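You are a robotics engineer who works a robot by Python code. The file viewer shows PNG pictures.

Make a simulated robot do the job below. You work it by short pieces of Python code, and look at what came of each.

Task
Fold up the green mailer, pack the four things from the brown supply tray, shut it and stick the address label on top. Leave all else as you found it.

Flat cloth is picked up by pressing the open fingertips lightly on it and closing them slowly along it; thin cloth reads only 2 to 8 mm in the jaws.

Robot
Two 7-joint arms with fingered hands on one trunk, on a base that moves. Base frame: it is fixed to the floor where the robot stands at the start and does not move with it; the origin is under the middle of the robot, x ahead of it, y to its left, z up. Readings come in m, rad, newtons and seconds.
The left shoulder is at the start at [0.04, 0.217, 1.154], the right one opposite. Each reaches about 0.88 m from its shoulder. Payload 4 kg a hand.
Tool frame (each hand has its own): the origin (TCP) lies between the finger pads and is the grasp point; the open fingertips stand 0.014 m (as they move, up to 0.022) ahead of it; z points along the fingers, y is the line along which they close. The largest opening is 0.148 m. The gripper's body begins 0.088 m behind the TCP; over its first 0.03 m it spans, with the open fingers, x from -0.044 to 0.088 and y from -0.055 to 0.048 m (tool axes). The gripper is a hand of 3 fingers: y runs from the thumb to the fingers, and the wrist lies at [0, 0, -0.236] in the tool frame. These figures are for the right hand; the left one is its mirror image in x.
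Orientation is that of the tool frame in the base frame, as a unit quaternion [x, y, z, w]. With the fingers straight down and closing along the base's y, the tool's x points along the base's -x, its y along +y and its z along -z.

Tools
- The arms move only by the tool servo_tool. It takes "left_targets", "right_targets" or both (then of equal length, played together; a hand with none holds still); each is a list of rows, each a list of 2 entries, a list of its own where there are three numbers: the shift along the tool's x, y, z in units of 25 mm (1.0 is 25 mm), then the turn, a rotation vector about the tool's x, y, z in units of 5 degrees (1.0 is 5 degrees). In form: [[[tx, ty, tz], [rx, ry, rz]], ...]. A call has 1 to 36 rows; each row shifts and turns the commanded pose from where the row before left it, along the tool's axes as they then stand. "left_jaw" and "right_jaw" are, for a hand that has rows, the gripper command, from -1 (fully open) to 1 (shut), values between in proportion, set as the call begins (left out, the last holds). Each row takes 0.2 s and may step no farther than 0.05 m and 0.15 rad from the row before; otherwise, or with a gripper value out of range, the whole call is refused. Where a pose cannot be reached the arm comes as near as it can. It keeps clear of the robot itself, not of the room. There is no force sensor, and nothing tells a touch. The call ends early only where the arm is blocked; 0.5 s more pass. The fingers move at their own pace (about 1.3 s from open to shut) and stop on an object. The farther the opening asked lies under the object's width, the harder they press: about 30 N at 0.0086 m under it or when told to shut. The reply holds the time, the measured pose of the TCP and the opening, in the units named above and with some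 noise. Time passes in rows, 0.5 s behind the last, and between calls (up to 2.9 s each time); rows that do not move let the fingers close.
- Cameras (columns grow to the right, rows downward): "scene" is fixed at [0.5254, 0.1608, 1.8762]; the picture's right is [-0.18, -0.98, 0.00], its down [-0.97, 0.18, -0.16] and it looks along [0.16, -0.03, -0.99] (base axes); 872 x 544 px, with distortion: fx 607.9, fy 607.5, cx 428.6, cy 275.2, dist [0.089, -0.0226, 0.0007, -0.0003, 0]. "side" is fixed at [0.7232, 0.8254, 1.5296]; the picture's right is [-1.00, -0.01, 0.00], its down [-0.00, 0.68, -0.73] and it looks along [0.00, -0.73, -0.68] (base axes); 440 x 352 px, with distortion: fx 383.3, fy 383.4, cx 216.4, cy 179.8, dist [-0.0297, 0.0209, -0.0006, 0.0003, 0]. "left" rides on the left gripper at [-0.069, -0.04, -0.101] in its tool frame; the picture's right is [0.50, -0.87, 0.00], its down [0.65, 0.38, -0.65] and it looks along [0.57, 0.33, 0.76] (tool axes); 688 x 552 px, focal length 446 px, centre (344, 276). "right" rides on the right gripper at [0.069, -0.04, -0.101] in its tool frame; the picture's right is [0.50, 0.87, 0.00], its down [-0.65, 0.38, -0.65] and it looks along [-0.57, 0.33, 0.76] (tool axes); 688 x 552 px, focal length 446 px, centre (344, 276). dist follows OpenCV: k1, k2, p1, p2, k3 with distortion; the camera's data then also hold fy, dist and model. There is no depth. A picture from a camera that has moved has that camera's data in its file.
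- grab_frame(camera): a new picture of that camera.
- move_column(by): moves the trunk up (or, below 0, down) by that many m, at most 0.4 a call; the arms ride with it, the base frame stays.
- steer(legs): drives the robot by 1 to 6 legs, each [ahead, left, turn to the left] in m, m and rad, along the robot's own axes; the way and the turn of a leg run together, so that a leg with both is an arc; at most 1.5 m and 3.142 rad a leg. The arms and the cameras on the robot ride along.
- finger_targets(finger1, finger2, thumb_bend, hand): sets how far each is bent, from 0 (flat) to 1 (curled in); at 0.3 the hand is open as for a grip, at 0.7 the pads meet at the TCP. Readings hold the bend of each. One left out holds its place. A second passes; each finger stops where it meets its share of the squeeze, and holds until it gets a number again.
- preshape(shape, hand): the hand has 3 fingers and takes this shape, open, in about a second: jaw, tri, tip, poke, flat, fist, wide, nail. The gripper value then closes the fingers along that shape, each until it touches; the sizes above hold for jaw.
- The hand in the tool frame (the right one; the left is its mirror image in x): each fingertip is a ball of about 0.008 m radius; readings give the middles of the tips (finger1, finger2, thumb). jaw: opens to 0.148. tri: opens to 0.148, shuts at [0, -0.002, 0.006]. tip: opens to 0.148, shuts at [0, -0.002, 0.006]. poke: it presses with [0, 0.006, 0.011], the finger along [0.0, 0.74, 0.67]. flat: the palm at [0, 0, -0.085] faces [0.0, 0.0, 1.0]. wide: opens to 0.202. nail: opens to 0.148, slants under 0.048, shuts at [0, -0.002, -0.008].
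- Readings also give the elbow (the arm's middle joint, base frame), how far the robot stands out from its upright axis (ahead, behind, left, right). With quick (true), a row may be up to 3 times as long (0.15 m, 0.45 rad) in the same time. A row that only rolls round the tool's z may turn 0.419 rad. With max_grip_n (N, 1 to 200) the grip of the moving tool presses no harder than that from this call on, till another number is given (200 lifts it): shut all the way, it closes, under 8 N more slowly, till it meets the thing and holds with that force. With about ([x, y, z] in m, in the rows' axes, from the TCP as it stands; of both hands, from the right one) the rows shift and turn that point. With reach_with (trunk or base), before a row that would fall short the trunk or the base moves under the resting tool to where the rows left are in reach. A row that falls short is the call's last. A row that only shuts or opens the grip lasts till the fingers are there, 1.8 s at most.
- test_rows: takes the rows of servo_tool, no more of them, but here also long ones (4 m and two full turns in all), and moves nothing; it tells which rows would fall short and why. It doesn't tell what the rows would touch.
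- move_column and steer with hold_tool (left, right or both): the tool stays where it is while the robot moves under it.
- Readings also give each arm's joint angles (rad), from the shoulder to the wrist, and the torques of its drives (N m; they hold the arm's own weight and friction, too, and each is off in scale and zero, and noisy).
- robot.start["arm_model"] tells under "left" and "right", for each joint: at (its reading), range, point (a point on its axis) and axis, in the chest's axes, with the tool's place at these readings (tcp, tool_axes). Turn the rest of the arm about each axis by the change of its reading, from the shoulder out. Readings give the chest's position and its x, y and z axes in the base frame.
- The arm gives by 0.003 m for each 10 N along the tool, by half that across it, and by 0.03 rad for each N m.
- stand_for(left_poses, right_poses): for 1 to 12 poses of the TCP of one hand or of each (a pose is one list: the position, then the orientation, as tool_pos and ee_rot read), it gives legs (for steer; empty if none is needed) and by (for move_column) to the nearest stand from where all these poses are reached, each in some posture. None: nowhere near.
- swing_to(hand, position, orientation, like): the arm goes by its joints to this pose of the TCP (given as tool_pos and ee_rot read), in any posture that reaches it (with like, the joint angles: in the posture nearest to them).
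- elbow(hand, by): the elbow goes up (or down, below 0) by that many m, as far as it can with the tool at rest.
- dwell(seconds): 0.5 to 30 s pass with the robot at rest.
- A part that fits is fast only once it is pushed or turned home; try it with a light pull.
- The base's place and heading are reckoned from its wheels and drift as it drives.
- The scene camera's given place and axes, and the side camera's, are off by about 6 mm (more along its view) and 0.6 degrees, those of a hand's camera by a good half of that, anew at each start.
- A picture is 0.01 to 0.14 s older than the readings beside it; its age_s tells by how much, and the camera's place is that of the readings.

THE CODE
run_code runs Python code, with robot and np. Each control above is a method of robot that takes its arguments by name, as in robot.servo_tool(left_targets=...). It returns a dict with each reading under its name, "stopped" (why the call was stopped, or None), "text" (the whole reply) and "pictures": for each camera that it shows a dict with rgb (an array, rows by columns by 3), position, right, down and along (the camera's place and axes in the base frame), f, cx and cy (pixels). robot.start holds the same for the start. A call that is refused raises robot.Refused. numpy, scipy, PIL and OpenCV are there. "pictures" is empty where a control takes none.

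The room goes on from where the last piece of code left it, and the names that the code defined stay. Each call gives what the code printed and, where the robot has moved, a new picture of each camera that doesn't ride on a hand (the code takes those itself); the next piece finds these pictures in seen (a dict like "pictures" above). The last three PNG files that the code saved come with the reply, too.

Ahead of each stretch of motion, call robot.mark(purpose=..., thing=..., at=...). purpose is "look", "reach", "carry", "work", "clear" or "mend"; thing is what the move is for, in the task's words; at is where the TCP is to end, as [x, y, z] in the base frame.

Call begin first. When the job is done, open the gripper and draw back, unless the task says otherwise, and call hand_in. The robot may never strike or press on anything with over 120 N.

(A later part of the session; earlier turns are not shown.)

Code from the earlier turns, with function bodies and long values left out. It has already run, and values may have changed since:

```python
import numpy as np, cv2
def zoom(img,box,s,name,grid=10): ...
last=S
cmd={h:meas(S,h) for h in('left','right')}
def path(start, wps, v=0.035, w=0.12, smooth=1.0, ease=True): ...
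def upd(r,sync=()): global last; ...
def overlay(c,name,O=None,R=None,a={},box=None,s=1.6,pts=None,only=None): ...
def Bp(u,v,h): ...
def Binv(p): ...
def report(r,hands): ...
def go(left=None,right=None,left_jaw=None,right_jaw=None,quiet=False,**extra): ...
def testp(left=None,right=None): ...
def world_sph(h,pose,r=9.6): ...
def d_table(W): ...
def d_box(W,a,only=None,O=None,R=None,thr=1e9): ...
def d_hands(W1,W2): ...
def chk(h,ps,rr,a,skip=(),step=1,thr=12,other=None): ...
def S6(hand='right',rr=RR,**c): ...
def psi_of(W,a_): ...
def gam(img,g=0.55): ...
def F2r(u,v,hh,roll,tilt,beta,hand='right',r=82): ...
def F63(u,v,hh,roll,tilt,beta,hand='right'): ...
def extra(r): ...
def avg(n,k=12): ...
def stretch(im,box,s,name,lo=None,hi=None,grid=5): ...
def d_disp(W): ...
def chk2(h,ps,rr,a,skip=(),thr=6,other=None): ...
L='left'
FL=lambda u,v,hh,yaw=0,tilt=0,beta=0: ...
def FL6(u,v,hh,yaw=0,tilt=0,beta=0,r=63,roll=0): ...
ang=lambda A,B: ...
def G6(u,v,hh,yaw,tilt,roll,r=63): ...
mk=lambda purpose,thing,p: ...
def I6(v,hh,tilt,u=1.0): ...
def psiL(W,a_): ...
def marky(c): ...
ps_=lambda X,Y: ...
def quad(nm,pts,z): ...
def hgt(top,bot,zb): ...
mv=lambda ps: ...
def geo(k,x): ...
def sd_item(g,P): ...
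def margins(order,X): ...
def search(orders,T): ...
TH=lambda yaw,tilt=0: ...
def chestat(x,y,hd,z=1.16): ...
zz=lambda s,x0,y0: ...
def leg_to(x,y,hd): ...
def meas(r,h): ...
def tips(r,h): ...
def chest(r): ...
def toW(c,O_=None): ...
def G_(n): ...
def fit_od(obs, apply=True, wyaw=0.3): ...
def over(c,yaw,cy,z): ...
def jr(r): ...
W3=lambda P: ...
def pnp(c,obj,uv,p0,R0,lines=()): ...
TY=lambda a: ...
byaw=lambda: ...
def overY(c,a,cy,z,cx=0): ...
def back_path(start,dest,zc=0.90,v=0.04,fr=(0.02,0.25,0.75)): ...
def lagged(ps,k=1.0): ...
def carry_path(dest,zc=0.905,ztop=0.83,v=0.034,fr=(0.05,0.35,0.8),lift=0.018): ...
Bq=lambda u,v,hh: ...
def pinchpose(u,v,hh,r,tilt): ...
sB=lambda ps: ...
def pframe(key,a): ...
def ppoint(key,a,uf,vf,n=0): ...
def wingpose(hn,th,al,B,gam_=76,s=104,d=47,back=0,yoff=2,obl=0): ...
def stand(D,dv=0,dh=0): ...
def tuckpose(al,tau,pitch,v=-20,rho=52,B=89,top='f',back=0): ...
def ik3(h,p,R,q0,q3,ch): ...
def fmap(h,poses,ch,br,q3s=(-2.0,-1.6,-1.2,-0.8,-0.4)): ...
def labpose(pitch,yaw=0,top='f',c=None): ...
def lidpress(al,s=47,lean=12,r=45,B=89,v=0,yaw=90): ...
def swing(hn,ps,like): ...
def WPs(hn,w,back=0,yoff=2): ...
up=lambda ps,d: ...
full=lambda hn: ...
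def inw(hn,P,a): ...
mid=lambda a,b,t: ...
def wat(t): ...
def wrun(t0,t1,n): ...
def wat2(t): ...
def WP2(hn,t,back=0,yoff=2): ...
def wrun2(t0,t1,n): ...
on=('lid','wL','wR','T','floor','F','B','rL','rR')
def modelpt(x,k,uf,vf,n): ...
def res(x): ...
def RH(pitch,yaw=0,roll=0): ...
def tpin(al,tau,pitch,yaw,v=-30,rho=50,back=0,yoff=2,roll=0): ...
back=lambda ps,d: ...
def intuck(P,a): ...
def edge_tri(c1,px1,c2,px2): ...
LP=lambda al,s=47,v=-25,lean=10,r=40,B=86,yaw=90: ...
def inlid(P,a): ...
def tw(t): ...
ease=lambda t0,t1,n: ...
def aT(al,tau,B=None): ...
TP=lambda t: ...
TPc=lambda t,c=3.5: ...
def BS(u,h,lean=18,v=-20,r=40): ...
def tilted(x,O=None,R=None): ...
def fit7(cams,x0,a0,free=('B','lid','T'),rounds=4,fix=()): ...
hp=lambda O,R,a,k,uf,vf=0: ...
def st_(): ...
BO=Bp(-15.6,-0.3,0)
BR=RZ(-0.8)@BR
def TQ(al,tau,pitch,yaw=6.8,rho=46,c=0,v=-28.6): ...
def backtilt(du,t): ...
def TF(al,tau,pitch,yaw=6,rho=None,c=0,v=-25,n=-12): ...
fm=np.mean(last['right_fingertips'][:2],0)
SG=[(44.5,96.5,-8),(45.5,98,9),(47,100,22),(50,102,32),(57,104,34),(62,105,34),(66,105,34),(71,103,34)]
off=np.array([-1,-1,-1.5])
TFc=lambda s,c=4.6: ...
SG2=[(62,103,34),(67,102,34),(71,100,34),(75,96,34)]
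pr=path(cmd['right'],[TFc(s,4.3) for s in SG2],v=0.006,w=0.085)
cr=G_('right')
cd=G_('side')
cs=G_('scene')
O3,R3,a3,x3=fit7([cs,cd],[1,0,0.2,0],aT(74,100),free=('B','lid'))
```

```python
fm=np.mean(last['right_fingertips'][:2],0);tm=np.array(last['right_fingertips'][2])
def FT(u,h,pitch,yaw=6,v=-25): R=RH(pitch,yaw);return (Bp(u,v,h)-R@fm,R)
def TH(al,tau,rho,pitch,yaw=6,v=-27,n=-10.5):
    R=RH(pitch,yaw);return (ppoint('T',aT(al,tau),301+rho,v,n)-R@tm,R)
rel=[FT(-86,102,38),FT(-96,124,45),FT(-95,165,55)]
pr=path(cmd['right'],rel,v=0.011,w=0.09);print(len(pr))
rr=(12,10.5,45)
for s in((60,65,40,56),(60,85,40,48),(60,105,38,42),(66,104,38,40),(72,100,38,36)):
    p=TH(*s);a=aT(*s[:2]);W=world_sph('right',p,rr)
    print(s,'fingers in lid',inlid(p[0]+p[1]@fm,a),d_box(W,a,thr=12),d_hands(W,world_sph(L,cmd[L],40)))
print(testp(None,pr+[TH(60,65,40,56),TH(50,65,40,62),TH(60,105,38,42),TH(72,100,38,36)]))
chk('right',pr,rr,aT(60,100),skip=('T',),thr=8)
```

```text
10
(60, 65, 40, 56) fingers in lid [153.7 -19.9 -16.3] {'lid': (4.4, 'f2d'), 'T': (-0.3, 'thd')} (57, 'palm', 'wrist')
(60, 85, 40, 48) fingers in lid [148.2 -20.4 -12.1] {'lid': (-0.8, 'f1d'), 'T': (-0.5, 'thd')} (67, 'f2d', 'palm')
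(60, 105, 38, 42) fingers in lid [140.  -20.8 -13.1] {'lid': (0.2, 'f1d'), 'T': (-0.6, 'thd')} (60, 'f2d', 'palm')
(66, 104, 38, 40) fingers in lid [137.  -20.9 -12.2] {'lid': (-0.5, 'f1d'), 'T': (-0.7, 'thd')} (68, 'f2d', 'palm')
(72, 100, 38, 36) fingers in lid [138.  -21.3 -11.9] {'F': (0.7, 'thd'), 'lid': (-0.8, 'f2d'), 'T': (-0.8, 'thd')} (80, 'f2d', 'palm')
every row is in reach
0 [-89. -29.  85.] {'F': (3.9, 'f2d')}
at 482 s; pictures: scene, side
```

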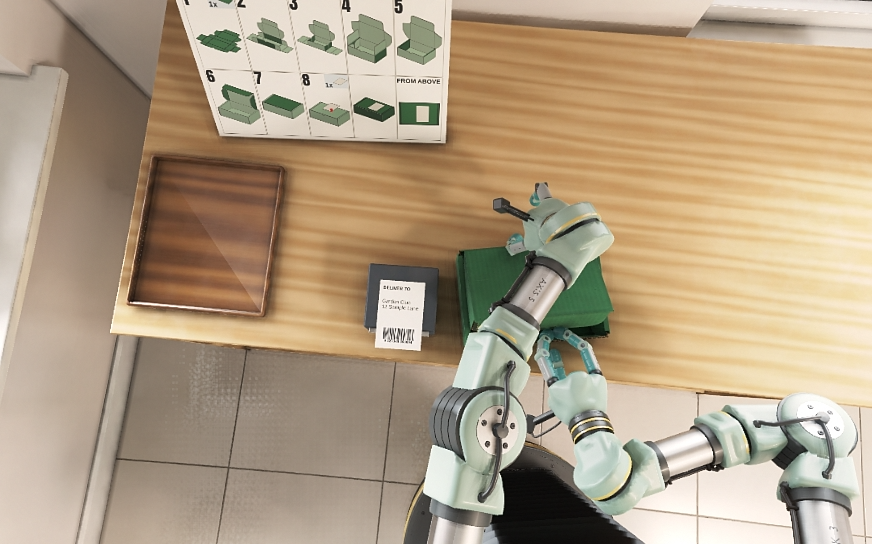

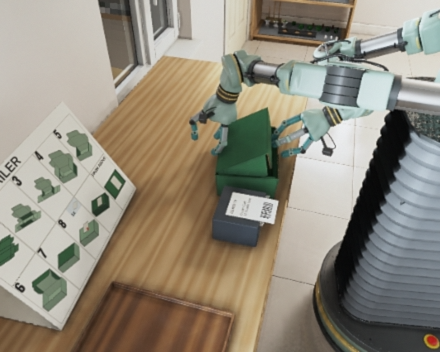

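```python
mk('mend','take the tuck flap with the thumb and the lid with the fingers',TH(60,65,40,56)[0])
r=go(None,pr);report(last,(L,))
print(last['right_bend'],last['right_fingertips'])
cl=G_('left');cr=G_('right');cd=G_('side');cs=G_('scene')
O3,R3,a3,x3=fit7([cs,cd],[0,0,0,0],aT(56,68))
overlay(cr,'r.png',O3,R3,a3,s=1.3,only=on)
overlay(cd,'d.png',O3,R3,a3,box=(200,90,310,205),s=7)
st_()
```

```text
TEXT ["right joints allow a turn about the tool's z of: [0.524, -5.585]"]
right T [0.5243 0.0898 0.9468] lag mm(T) [-0.6  1.6  0.6] deg [ 0.1 -0.   0. ] w 0.0391 q [ 1.36  0.38 -1.38  2.24  1.69 -2.3   2.4 ]
left T [0.7375 0.133  0.8622] lag mm(T) [-2.1 -0.2  2.3] deg [ 0.2  0.2 -0.4] w 0.0639 q [ 1.57 -0.18 -2.01  0.56  2.09 -1.31 -1.97]
[0.68, 0.69, 0.5] [[0.0086, 0.0079, 0.0072], [-0.0052, 0.009, 0.0069], [0.0001, -0.0452, 0.0059]]
inl 0.48 du dv yaw tilt [ 0.4  0.4 -0.3  1. ] {'B': 86.1, 'lid': 58.5, 'T': 66.2}
[[94.4, 13.9, 70.1], [94.0, -54.9, 69.3], [152.1, -19.8, 88.7]] [[-96.3, -17.3, 164.5], [-94.2, -30.9, 165.3], [-139.4, -30.3, 135.0]]
alpha 54.5 hinge [81.  -0.1 75.7] crease [-43.5   0.6 161.1] edge [-100.4    0.9  125.8] front top [-80.3   0.8  72.9]
at 486 s; pictures: scene, side, r.png, d.png
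```

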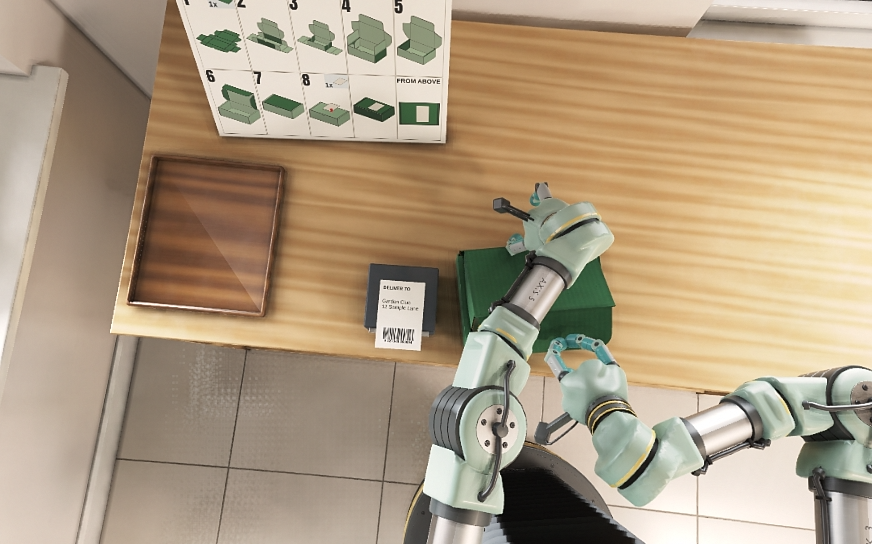

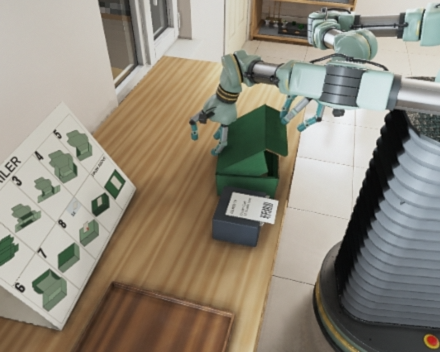

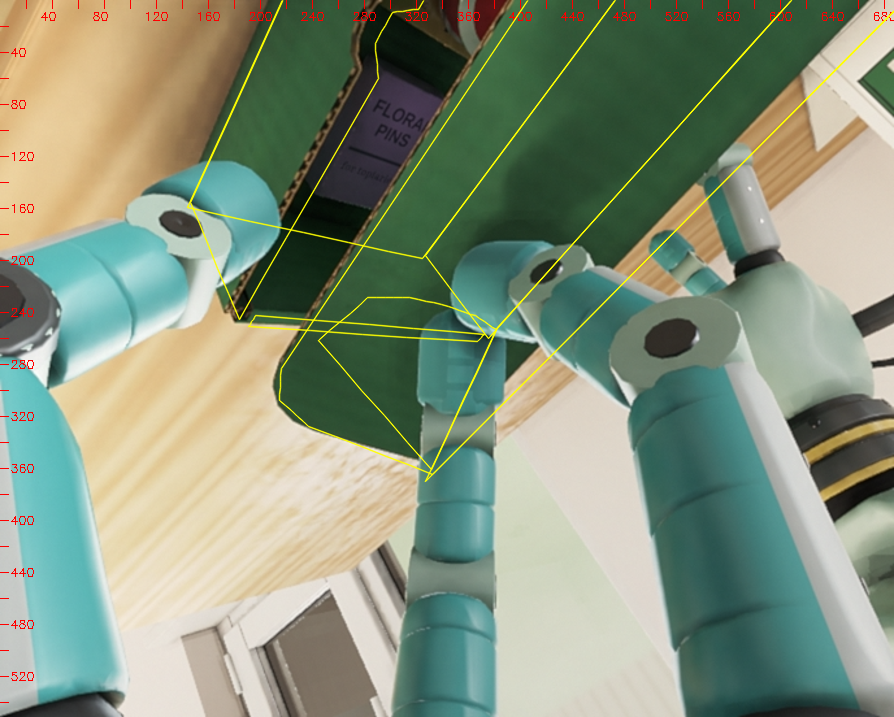

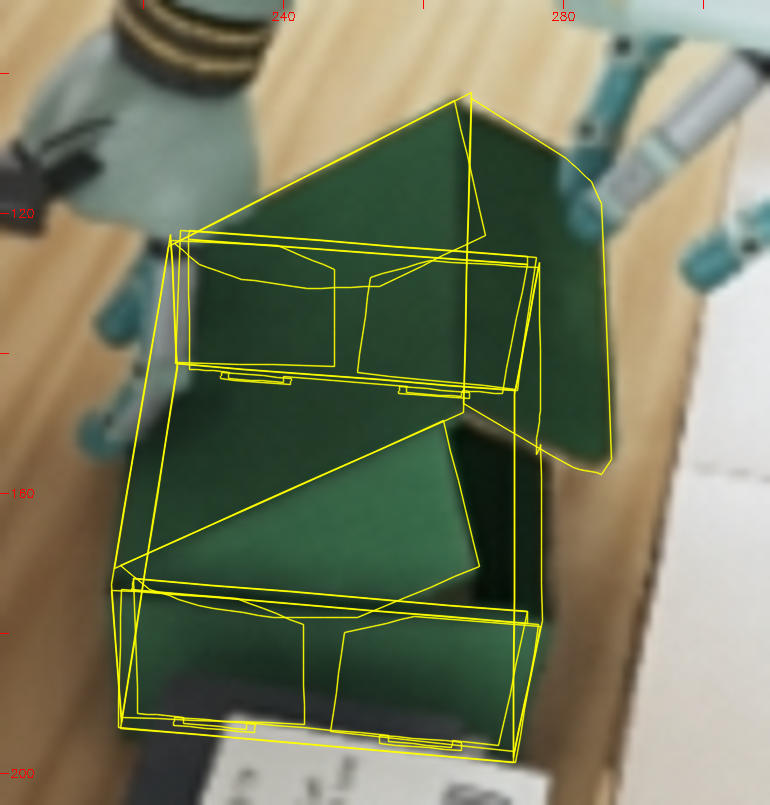

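```python
fm=np.mean(last['right_fingertips'][:2],0);tm=np.array(last['right_fingertips'][2]);rr=(12,10.5,45)
def THc(al,tau,rho,pitch,c=0,dz=0): return up(TH(al,tau,rho,pitch,n=-10.5+c),(0,0,dz))
ap=[FT(-70,182,56),THc(56,65,39,57,-6)]
fo=[THc(56,66,39,56),THc(57,85,38,49,2.5,-1),THc(59,106,37,42,5,-1.5)]
for s,p in zip(((56,66),(57,85),(59,106)),fo): print(inlid(p[0]+p[1]@fm,aT(*s)),np.round(Binv(p[0]+p[1]@tm),1))
pa=path(cmd['right'],ap,v=0.016,smooth=0.8);chk('right',pa,rr,aT(56,65),thr=6)
pr=path(cmd['right'],[ap[0]+(0.018,),ap[1]+(0.014,)]+fo,v=0.0055,smooth=0.8);print(len(pr),testp(None,pr))
mk('work','tuck in the tuck flap of the mailer lid',THc(72,100,38,36)[0])
r=go(None,pr);report(last,(L,))
print(last['right_bend'],last['right_fingertips'])
cl=G_('left');cr=G_('right');cd=G_('side');cs=G_('scene')
O3,R3,a3,x3=fit7([cs,cd],[0,0,0,0],aT(59,104),fix=(3,))
overlay(cr,'r.png',O3,R3,a3,s=1.3,only=on)
overlay(cd,'d.png',O3,R3,a3,box=(200,90,310,205),s=7)
st_()
```

```text
[155.6 -20.7 -17.7] [-80.5 -27.  145.4]
[146.2 -21.1 -13. ] [-73.  -27.  128.9]
[134.3 -21.6 -13.9] [-61.  -27.  114.7]
4 [-49. -23. 181.] {'T': (5.7, 'thd')}  
11 every row is in reach
TEXT ["right joints allow a turn about the tool's z of: [1.92, -5.76]"]
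right T [0.5914 0.1058 0.9347] lag mm(T) [-2.2  1.7  1.5] deg [-0.3  0.3 -0.1] w 0.0402 q [ 1.14  0.36 -1.27  2.11  1.2  -2.18  2.06]
left T [0.7374 0.1317 0.8625] lag mm(T) [-2.1 -1.4  2.6] deg [ 0.2  0.1 -0.4] w 0.0643 q [ 1.57 -0.18 -2.01  0.56  2.09 -1.31 -1.98]
[0.68, 0.69, 0.48] [[0.0086, 0.0079, 0.0072], [-0.0052, 0.009, 0.0069], [-0.0001, -0.0453, 0.0046]]
inl 0.42 du dv yaw tilt [0.2 0.  0.1 0. ] {'B': 86.1, 'lid': 62.4, 'T': 113.5}
[[94.1, 12.7, 70.3], [93.7, -56.1, 69.7], [151.8, -21.0, 89.0]] [[-27.4, -12.7, 154.6], [-25.5, -26.4, 155.7], [-64.1, -25.4, 117.1]]
alpha 58.5 hinge [82.2  0.2 72.8] crease [-46.6  -0.1 151.7] edge [-55.9  -0.1  85.3] front top [-79.1  -0.1  73. ]
at 489 s; pictures: scene, side, r.png, d.png
```

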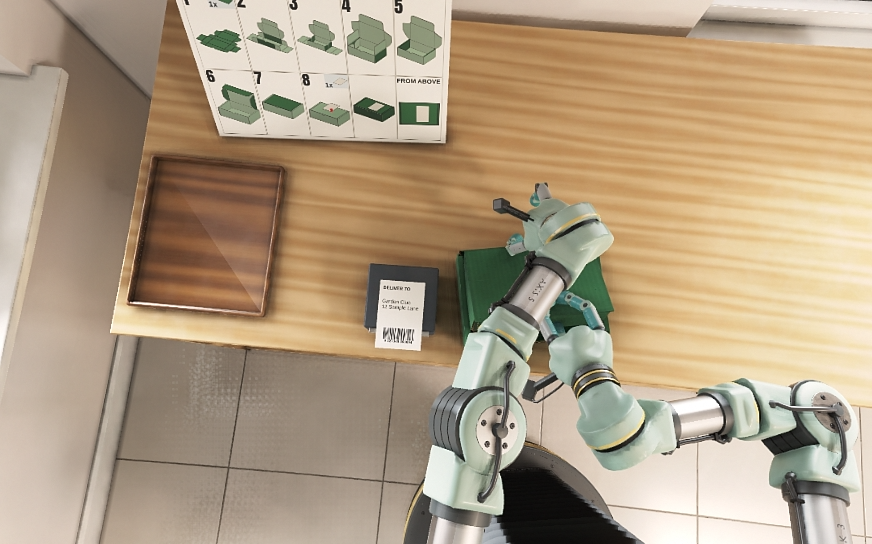

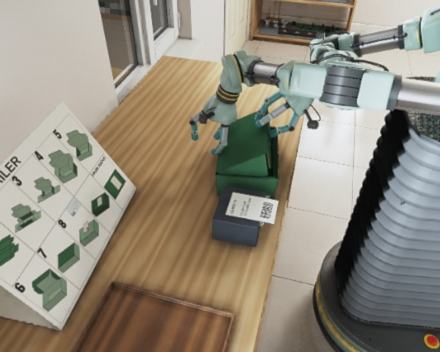

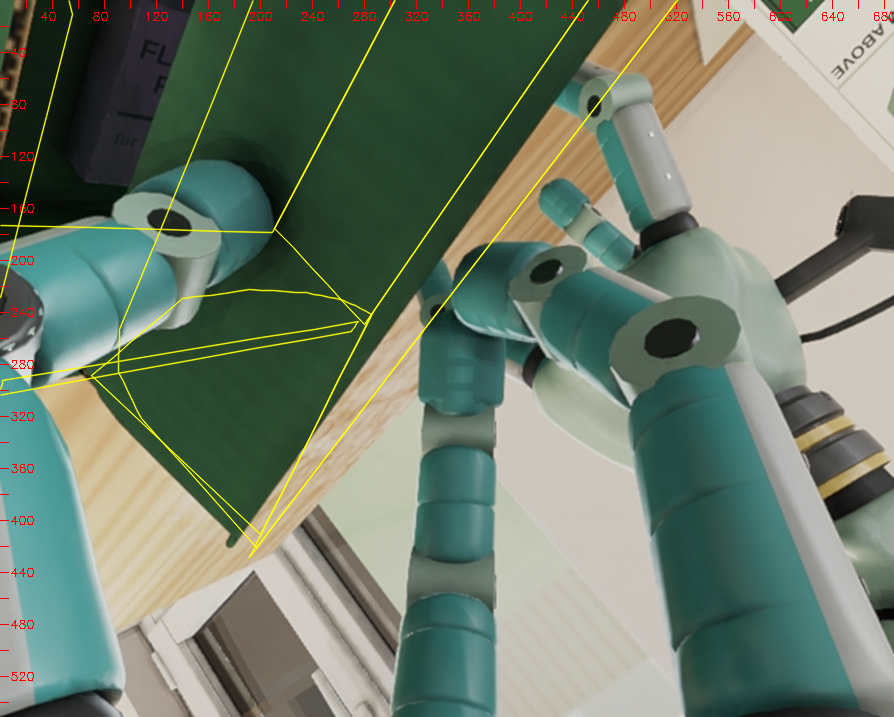

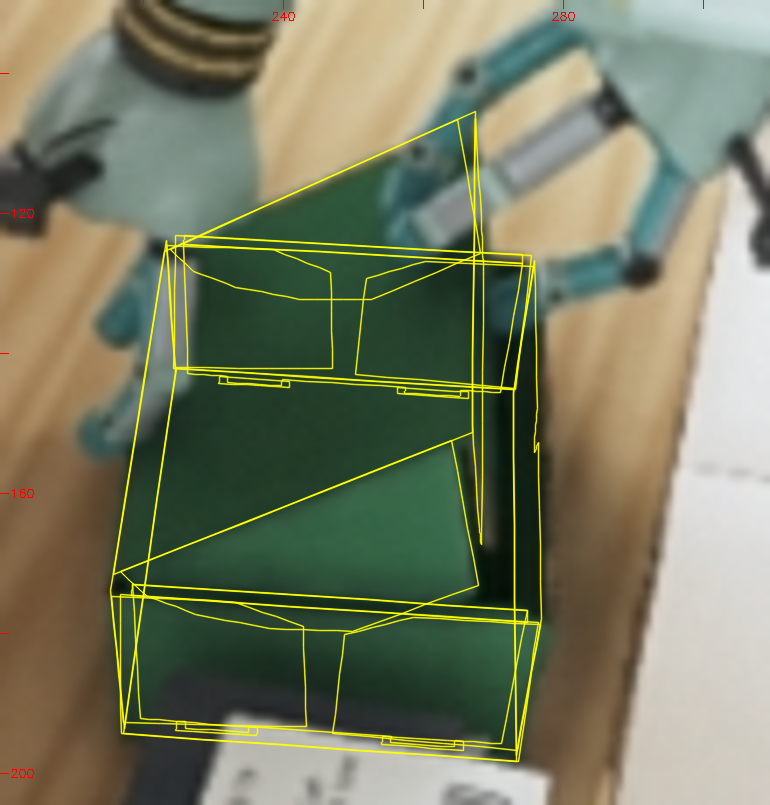

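```python
Bn=85.7
def ST(al,tau,pitch,nf=-9.5,nt=-8,yaw=6,v=-25):
    a=aT(al,tau);R=RH(pitch,yaw);o1,R1_=pframe('lid',a);o2,R2_=pframe('T',a)
    A=np.array([R1_[:,2],R2_[:,2],BR[:,1]]);b=np.array([nf/1000+R1_[:,2]@(o1-R@fm),nt/1000+R2_[:,2]@(o2-R@tm),v/1000+BR[:,1]@(BO-R@tm)])
    return (np.linalg.solve(A,b),R)
SS=[(62,107,42),(67,104,43),(73,99,44)]
for s in SS:
    p=ST(*s);a=aT(*s[:2]);print(s,inlid(p[0]+p[1]@fm,a),intuck(p[0]+p[1]@tm,a),np.round(Binv(p[0]+p[1]@tm),1),hp(BO,BR,a,'T',368),d_box(world_sph('right',p,rr),a,thr=20,only=('F',)))
pr=path(cmd['right'],[ST(*s) for s in SS],v=0.006,smooth=0.8);print(len(pr),testp(None,pr))
r=go(None,pr);report(last,(L,))
print(last['right_bend'],last['right_fingertips'])
cl=G_('left');cr=G_('right');cd=G_('side');cs=G_('scene')
O3,R3,a3,x3=fit7([cs,cd],[0,0,0,0],aT(72,100),free=('B','lid'),fix=(3,))
overlay(cr,'r.png',O3,R3,a3,s=1.3,only=on)
zoom(gam(cd['rgb'],0.75),(200,90,310,205),7,'d.png')
st_()
```

```text
(62, 107, 42) [132.7 -19.6  -9.5] [ 41.6 -25.   -8. ] [-66.6 -25.  104.4] [-63.6  -0.   77.9] {}
(67, 104, 43) [130.1 -19.5  -9.5] [ 39.6 -25.   -8. ] [-70.6 -25.   93.9] [-67.    0.   65.6] {'F': (12.4, 'thd')}
(73, 99, 44) [128.1 -19.4  -9.5] [ 36.9 -25.   -8. ] [-75.  -25.   81.5] [-71.3  -0.   50.6] {'F': (-0.7, 'thd')}
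7 every row is in reach
TEXT ["right joints allow a turn about the tool's z of: [1.745, -5.76]"]
right T [0.5805 0.1064 0.9011] lag mm(T) [-0.2  2.3  1.9] deg [-0.1 -0.   0.3] w 0.0414 q [ 1.08  0.36 -1.3   2.11  1.14 -2.15  2.06]
left T [0.7376 0.1317 0.8625] lag mm(T) [-2.  -1.5  2.6] deg [ 0.1  0.2 -0.3] w 0.0644 q [ 1.57 -0.18 -2.01  0.56  2.09 -1.31 -1.97]
[0.67, 0.68, 0.49] [[0.0085, 0.01, 0.0062], [-0.0052, 0.009, 0.0069], [0.0003, -0.0449, 0.0052]]
inl 0.45 du dv yaw tilt [-0.2  0.1  0.1  0. ] {'B': 85.6, 'lid': 75.4}
[[94.0, 13.9, 69.8], [93.9, -56.3, 69.7], [151.9, -21.0, 89.0]] [[-37.3, -10.3, 123.0], [-36.0, -23.9, 121.8], [-75.1, -22.7, 84.2]]
alpha 71.0 hinge [82.4  0.3 72.8] crease [-60.3   0.  122. ] edge [-70.8  -0.   55.8] front top [-79.5  -0.   73. ]
at 491 s; pictures: scene, side, r.png, d.png
```

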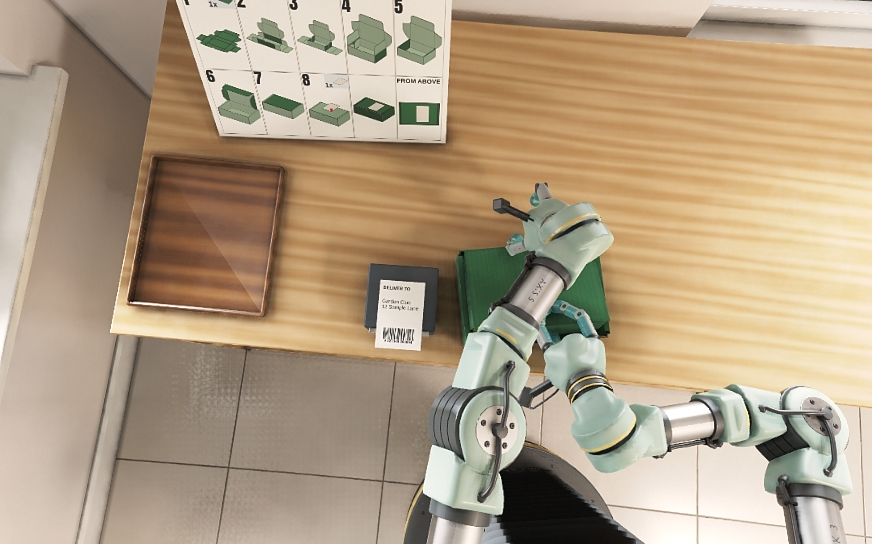

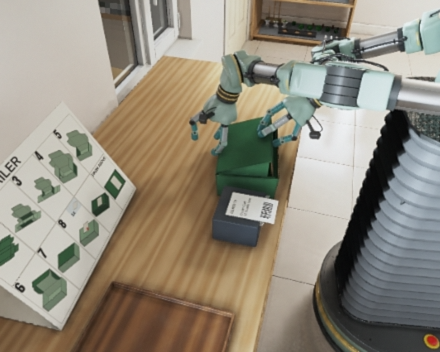

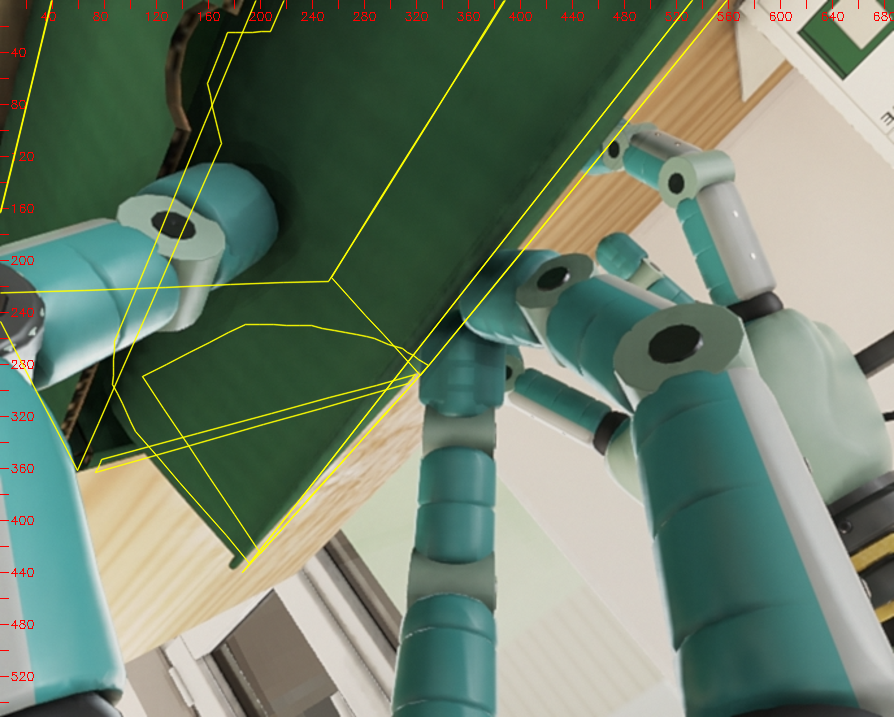

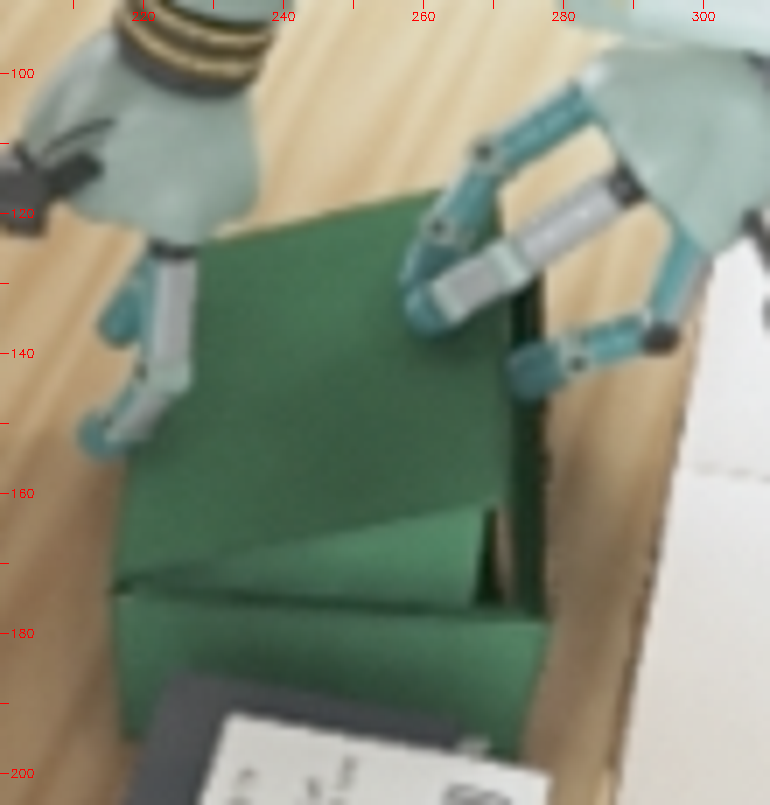

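```python
def FL(al,s,pitch,n=-9,v=-18,yaw=8):
    R=RH(pitch,yaw);return (ppoint('lid',aT(al,95),150+s,v,n)-R@fm,R)
SP_=[(72.3,128,52),(74,133,61),(79,139,62),(85,140,60),(90.3,140,58)]
for s in SP_:
    p=FL(*s);a=aT(s[0],93);print(s,np.round(Binv(p[0]+p[1]@fm),1),np.round(Binv(p[0]+p[1]@tm),1),d_box(world_sph('right',p,rr),a,thr=20,only=('F','T')),d_hands(world_sph('right',p,rr),world_sph(L,cmd[L],40)))
pr=path(cmd['right'],[FL(*s) for s in SP_],v=0.007,w=0.08,smooth=0.8);print(len(pr),testp(None,pr))
```

```text
(72.3, 128, 52) [-36.7 -18.  120.3] [-79.1 -25.6  88.2] {'F': (5.5, 'thd'), 'T': (-1.6, 'thd')} (73, 'f2d', 'palm')
(74, 133, 61) [-42.9 -18.  118.1] [-89.7 -26.2  93.1] {'F': (12.6, 'thd'), 'T': (6.0, 'f1d')} (69, 'palm', 'wrist')
(79, 139, 62) [-52.3 -18.  108.2] [-99.5 -26.3  84. ] {'F': (12.4, 'thd'), 'T': (1.7, 'f1d')} (80, 'palm', 'wrist')
(85, 140, 60) [-56.2 -18.   94. ] [-102.6  -26.1   68.1] {'F': (12.4, 'thd'), 'T': (1.4, 'f1d')} (93, 'palm', 'wrist')
(90.3, 140, 58) [-57.6 -18.   81.1] [-103.   -26.    53.6] {'F': (9.4, 'f1d'), 'T': (1.6, 'f1d')} (103, 'f2m', 'palm')
11 every row is in reach
at 491 s; pictures: scene, side
```

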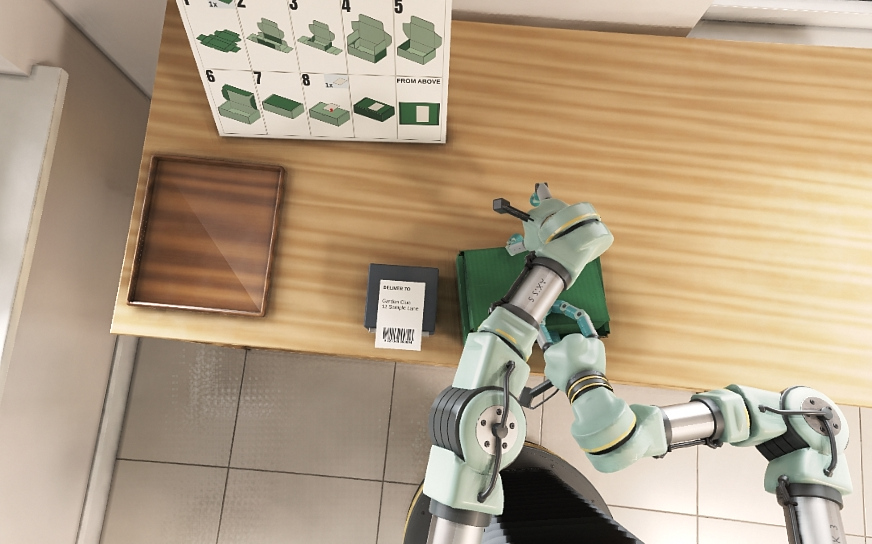

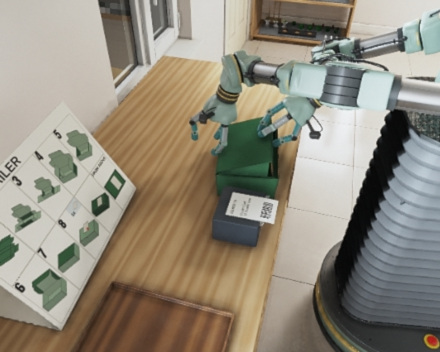

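```python
SP_=[(72.3,127,52),(74,131,61),(79,136,62),(85,137,60),(90.3,137,58)]
pr=path(cmd['right'],[FL(*s) for s in SP_],v=0.007,w=0.08,smooth=0.8)
mk('work','press the mailer lid shut',pr[-1][0])
r=go(None,pr);report(last,(L,))
print(last['right_bend'],last['right_fingertips'])
cl=G_('left');cr=G_('right');cd=G_('side');cs=G_('scene')
O3,R3,a3,x3=fit7([cs,cd],[0,0,0,0],aT(89,88),free=('B',),fix=(3,))
overlay(cr,'r.png',O3,R3,a3,s=1.3,only=on);overlay(cl,'l.png',O3,R3,a3,s=1.3,only=on)
zoom(gam(cd['rgb'],0.75),(200,90,310,205),7,'d.png')
st_()
```

```text
TEXT ["right joints allow a turn about the tool's z of: [1.047, -5.411]"]
right T [0.5629 0.1044 0.8644] lag mm(T) [-0.7  2.1  0.8] deg [-0.   0.1 -0.3] w 0.0363 q [ 1.11  0.36 -1.29  2.01  1.38 -2.11  2.  ]
left T [0.7367 0.1307 0.8593] lag mm(T) [-2.9 -2.4 -0.6] deg [-0.   0.1 -0.3] w 0.0639 q [ 1.57 -0.18 -2.02  0.57  2.09 -1.3  -1.97]
[0.67, 0.68, 0.51] [[0.0084, 0.0096, 0.0069], [-0.0052, 0.009, 0.0069], [0.0, -0.0414, 0.0049]]
inl 0.44 du dv yaw tilt [-1.5  0.2 -0.1  0. ] {'B': 88.4}
[[93.0, 13.1, 66.5], [94.1, -56.2, 66.5], [150.8, -21.8, 85.8]] [[-54.9, -9.1, 82.6], [-53.6, -22.7, 82.3], [-97.8, -23.4, 57.4]]
alpha 91.7 hinge [77.5  0.1 73. ] crease [-73.5   0.3  68.4] edge [-73.8   0.3   1.4] front top [-80.9   0.3  73. ]
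at 493 s; pictures: scene, side, r.png, l.png, d.png
```

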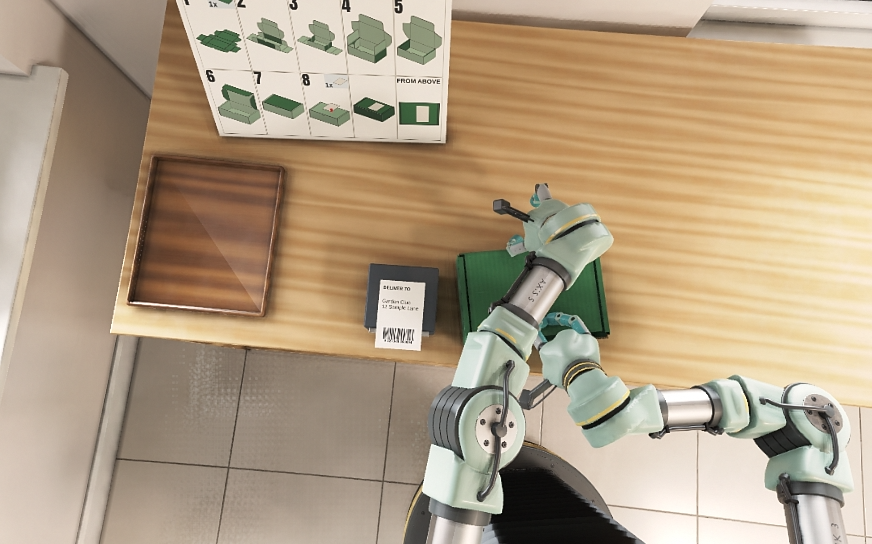

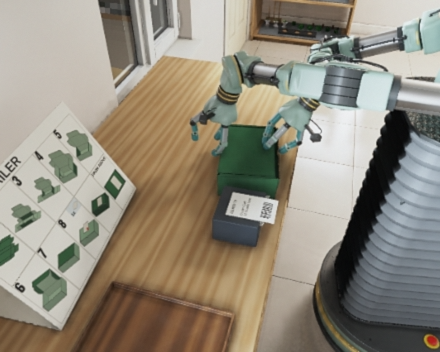

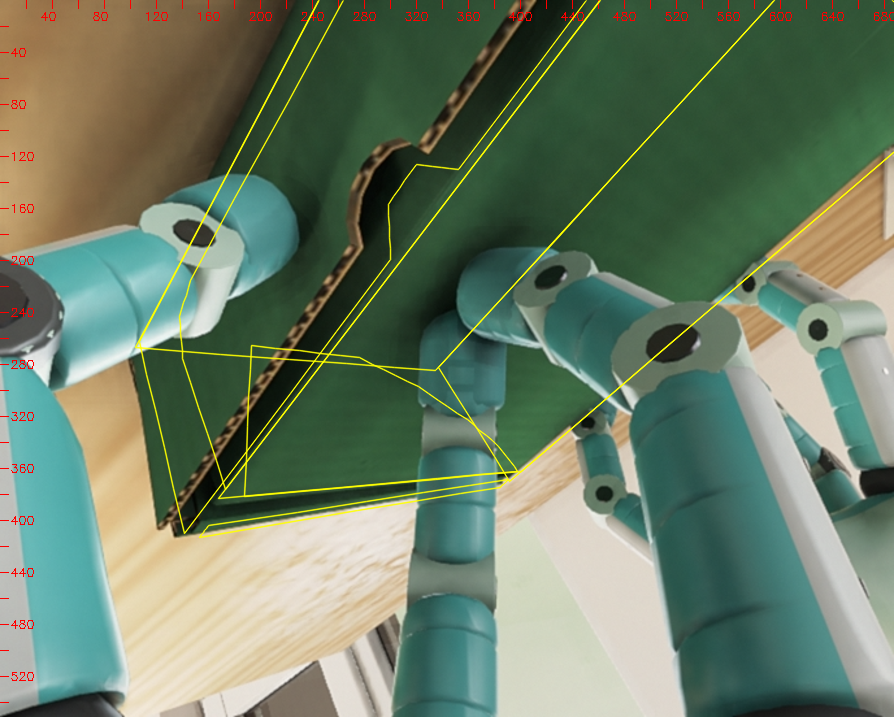

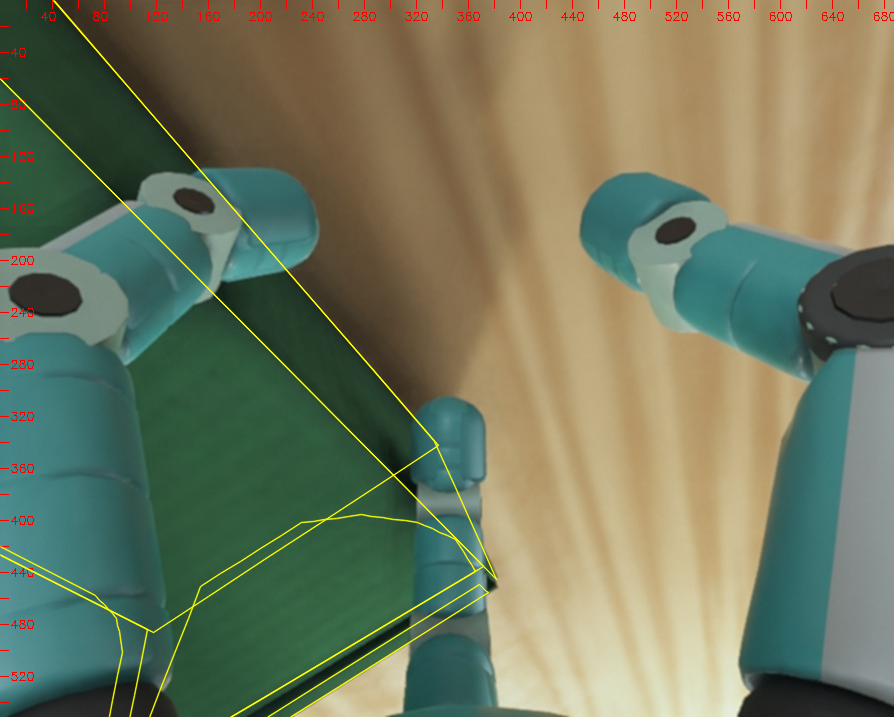

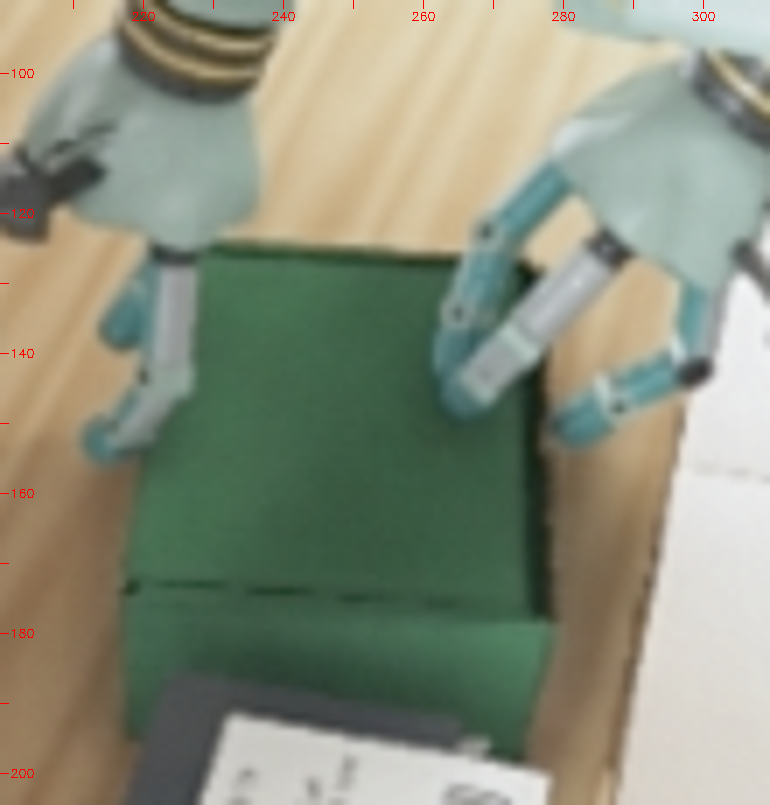

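```python
csm=avg('scene',8);csm['rgb']=csm['rgb'].astype(np.uint8)
a5={**aT(90,88,88.4),'F':84}
zoom(gam(csm['rgb'],0.6),(560,235,630,350),8,'s.png')
overlay(csm,'a.png',O3,R3,a5,box=(560,235,630,350),s=8,only=('F','lid','rR','SR','B'))
crm=avg('right',8);crm['rgb']=crm['rgb'].astype(np.uint8)
zoom(gam(crm['rgb'],0.55),(60,180,420,440),3,'r.png',grid=20)
```

```text
at 493 s; pictures: s.png, a.png, r.png
```

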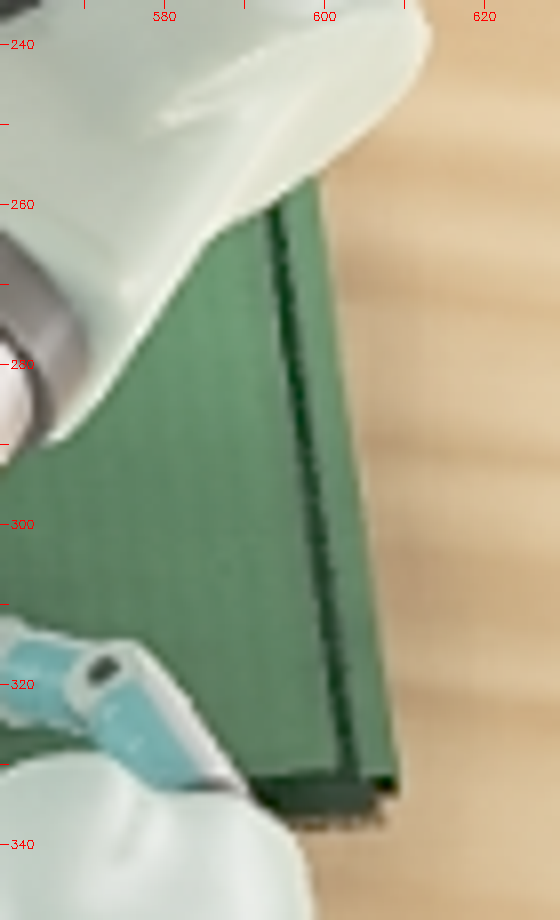

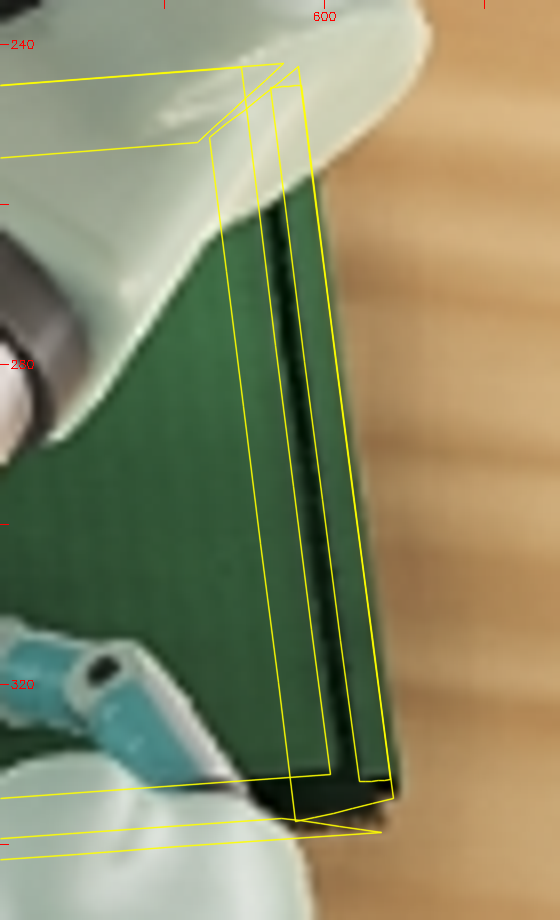

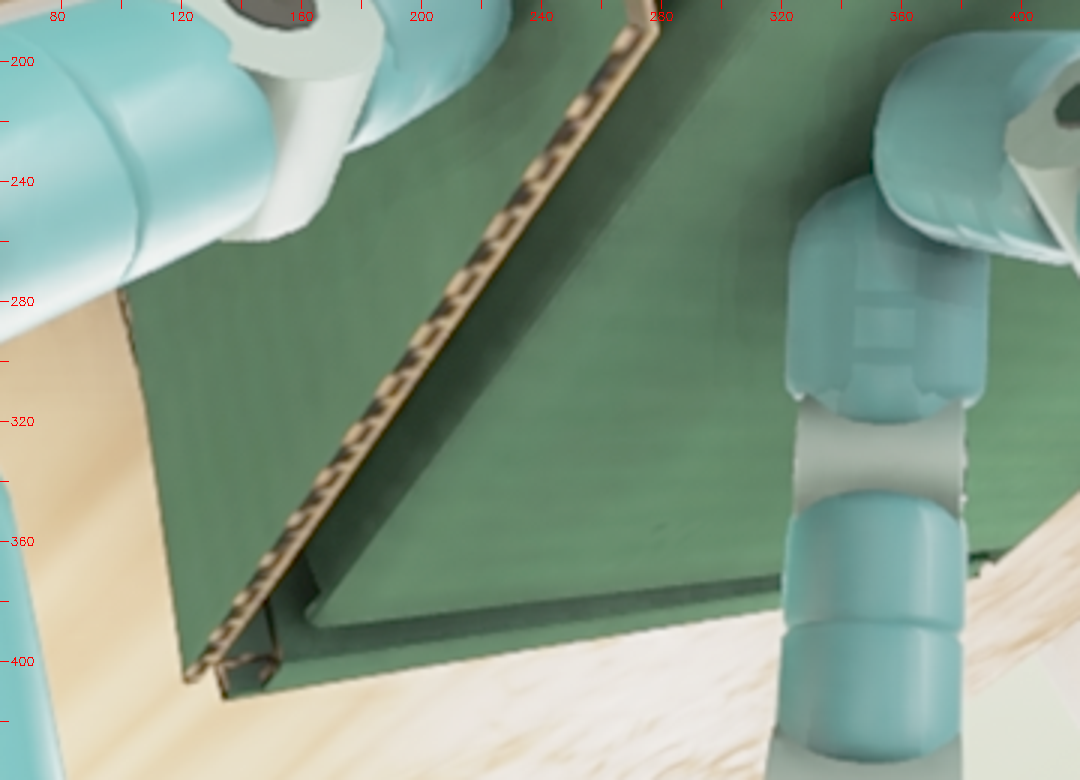

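```python
mk('work','press the shut mailer square',cmd['right'][0])
r=upd(robot.finger_targets(thumb_bend=0.615,hand='right'));report(last,(L,'right'))
print(last['right_bend'],last['right_fingertips'])
cl=G_('left');cr=G_('right');cd=G_('side');cs=G_('scene')
O3,R3,a3,x3=fit7([cs,cd],[1,0,0,0],{**aT(91,88,89),'F':89},free=('B',),fix=(3,))
zoom(gam(cs['rgb'],0.6),(440,225,630,360),5,'s.png')
zoom(gam(cr['rgb'],0.55),(0,60,460,440),2.2,'r.png',grid=20)
st_()
```

```text
left T [0.7373 0.1311 0.8607] lag mm(T) [-2.3 -2.1  0.8] deg [-0.2  0.1 -0.3] w 0.0634 q [ 1.57 -0.18 -2.02  0.57  2.09 -1.3  -1.97]
right T [0.5615 0.1049 0.8642] lag mm(T) [-2.1  2.7  0.6] deg [-0.  -0.  -0.1] w 0.0277 q [ 1.1   0.36 -1.3   2.01  1.37 -2.11  2.  ]
[0.67, 0.68, 0.59] [[0.0084, 0.0096, 0.0069], [-0.0052, 0.009, 0.0069], [0.0003, -0.0319, 0.0088]]
inl 0.45 du dv yaw tilt [3.1 0.9 0.7 0. ] {'B': 88.8}
[[94.2, 12.9, 68.5], [94.1, -56.2, 68.5], [151.5, -21.5, 87.2]] [[-56.2, -8.3, 82.4], [-54.9, -21.8, 82.1], [-89.0, -21.0, 58.8]]
alpha 90.8 hinge [81.6  2.  73. ] crease [-69.4  -0.   70.8] edge [-70.8  -0.    3.9] front top [-75.2  -0.1  73. ]
at 495 s; pictures: scene, side, s.png, r.png
```

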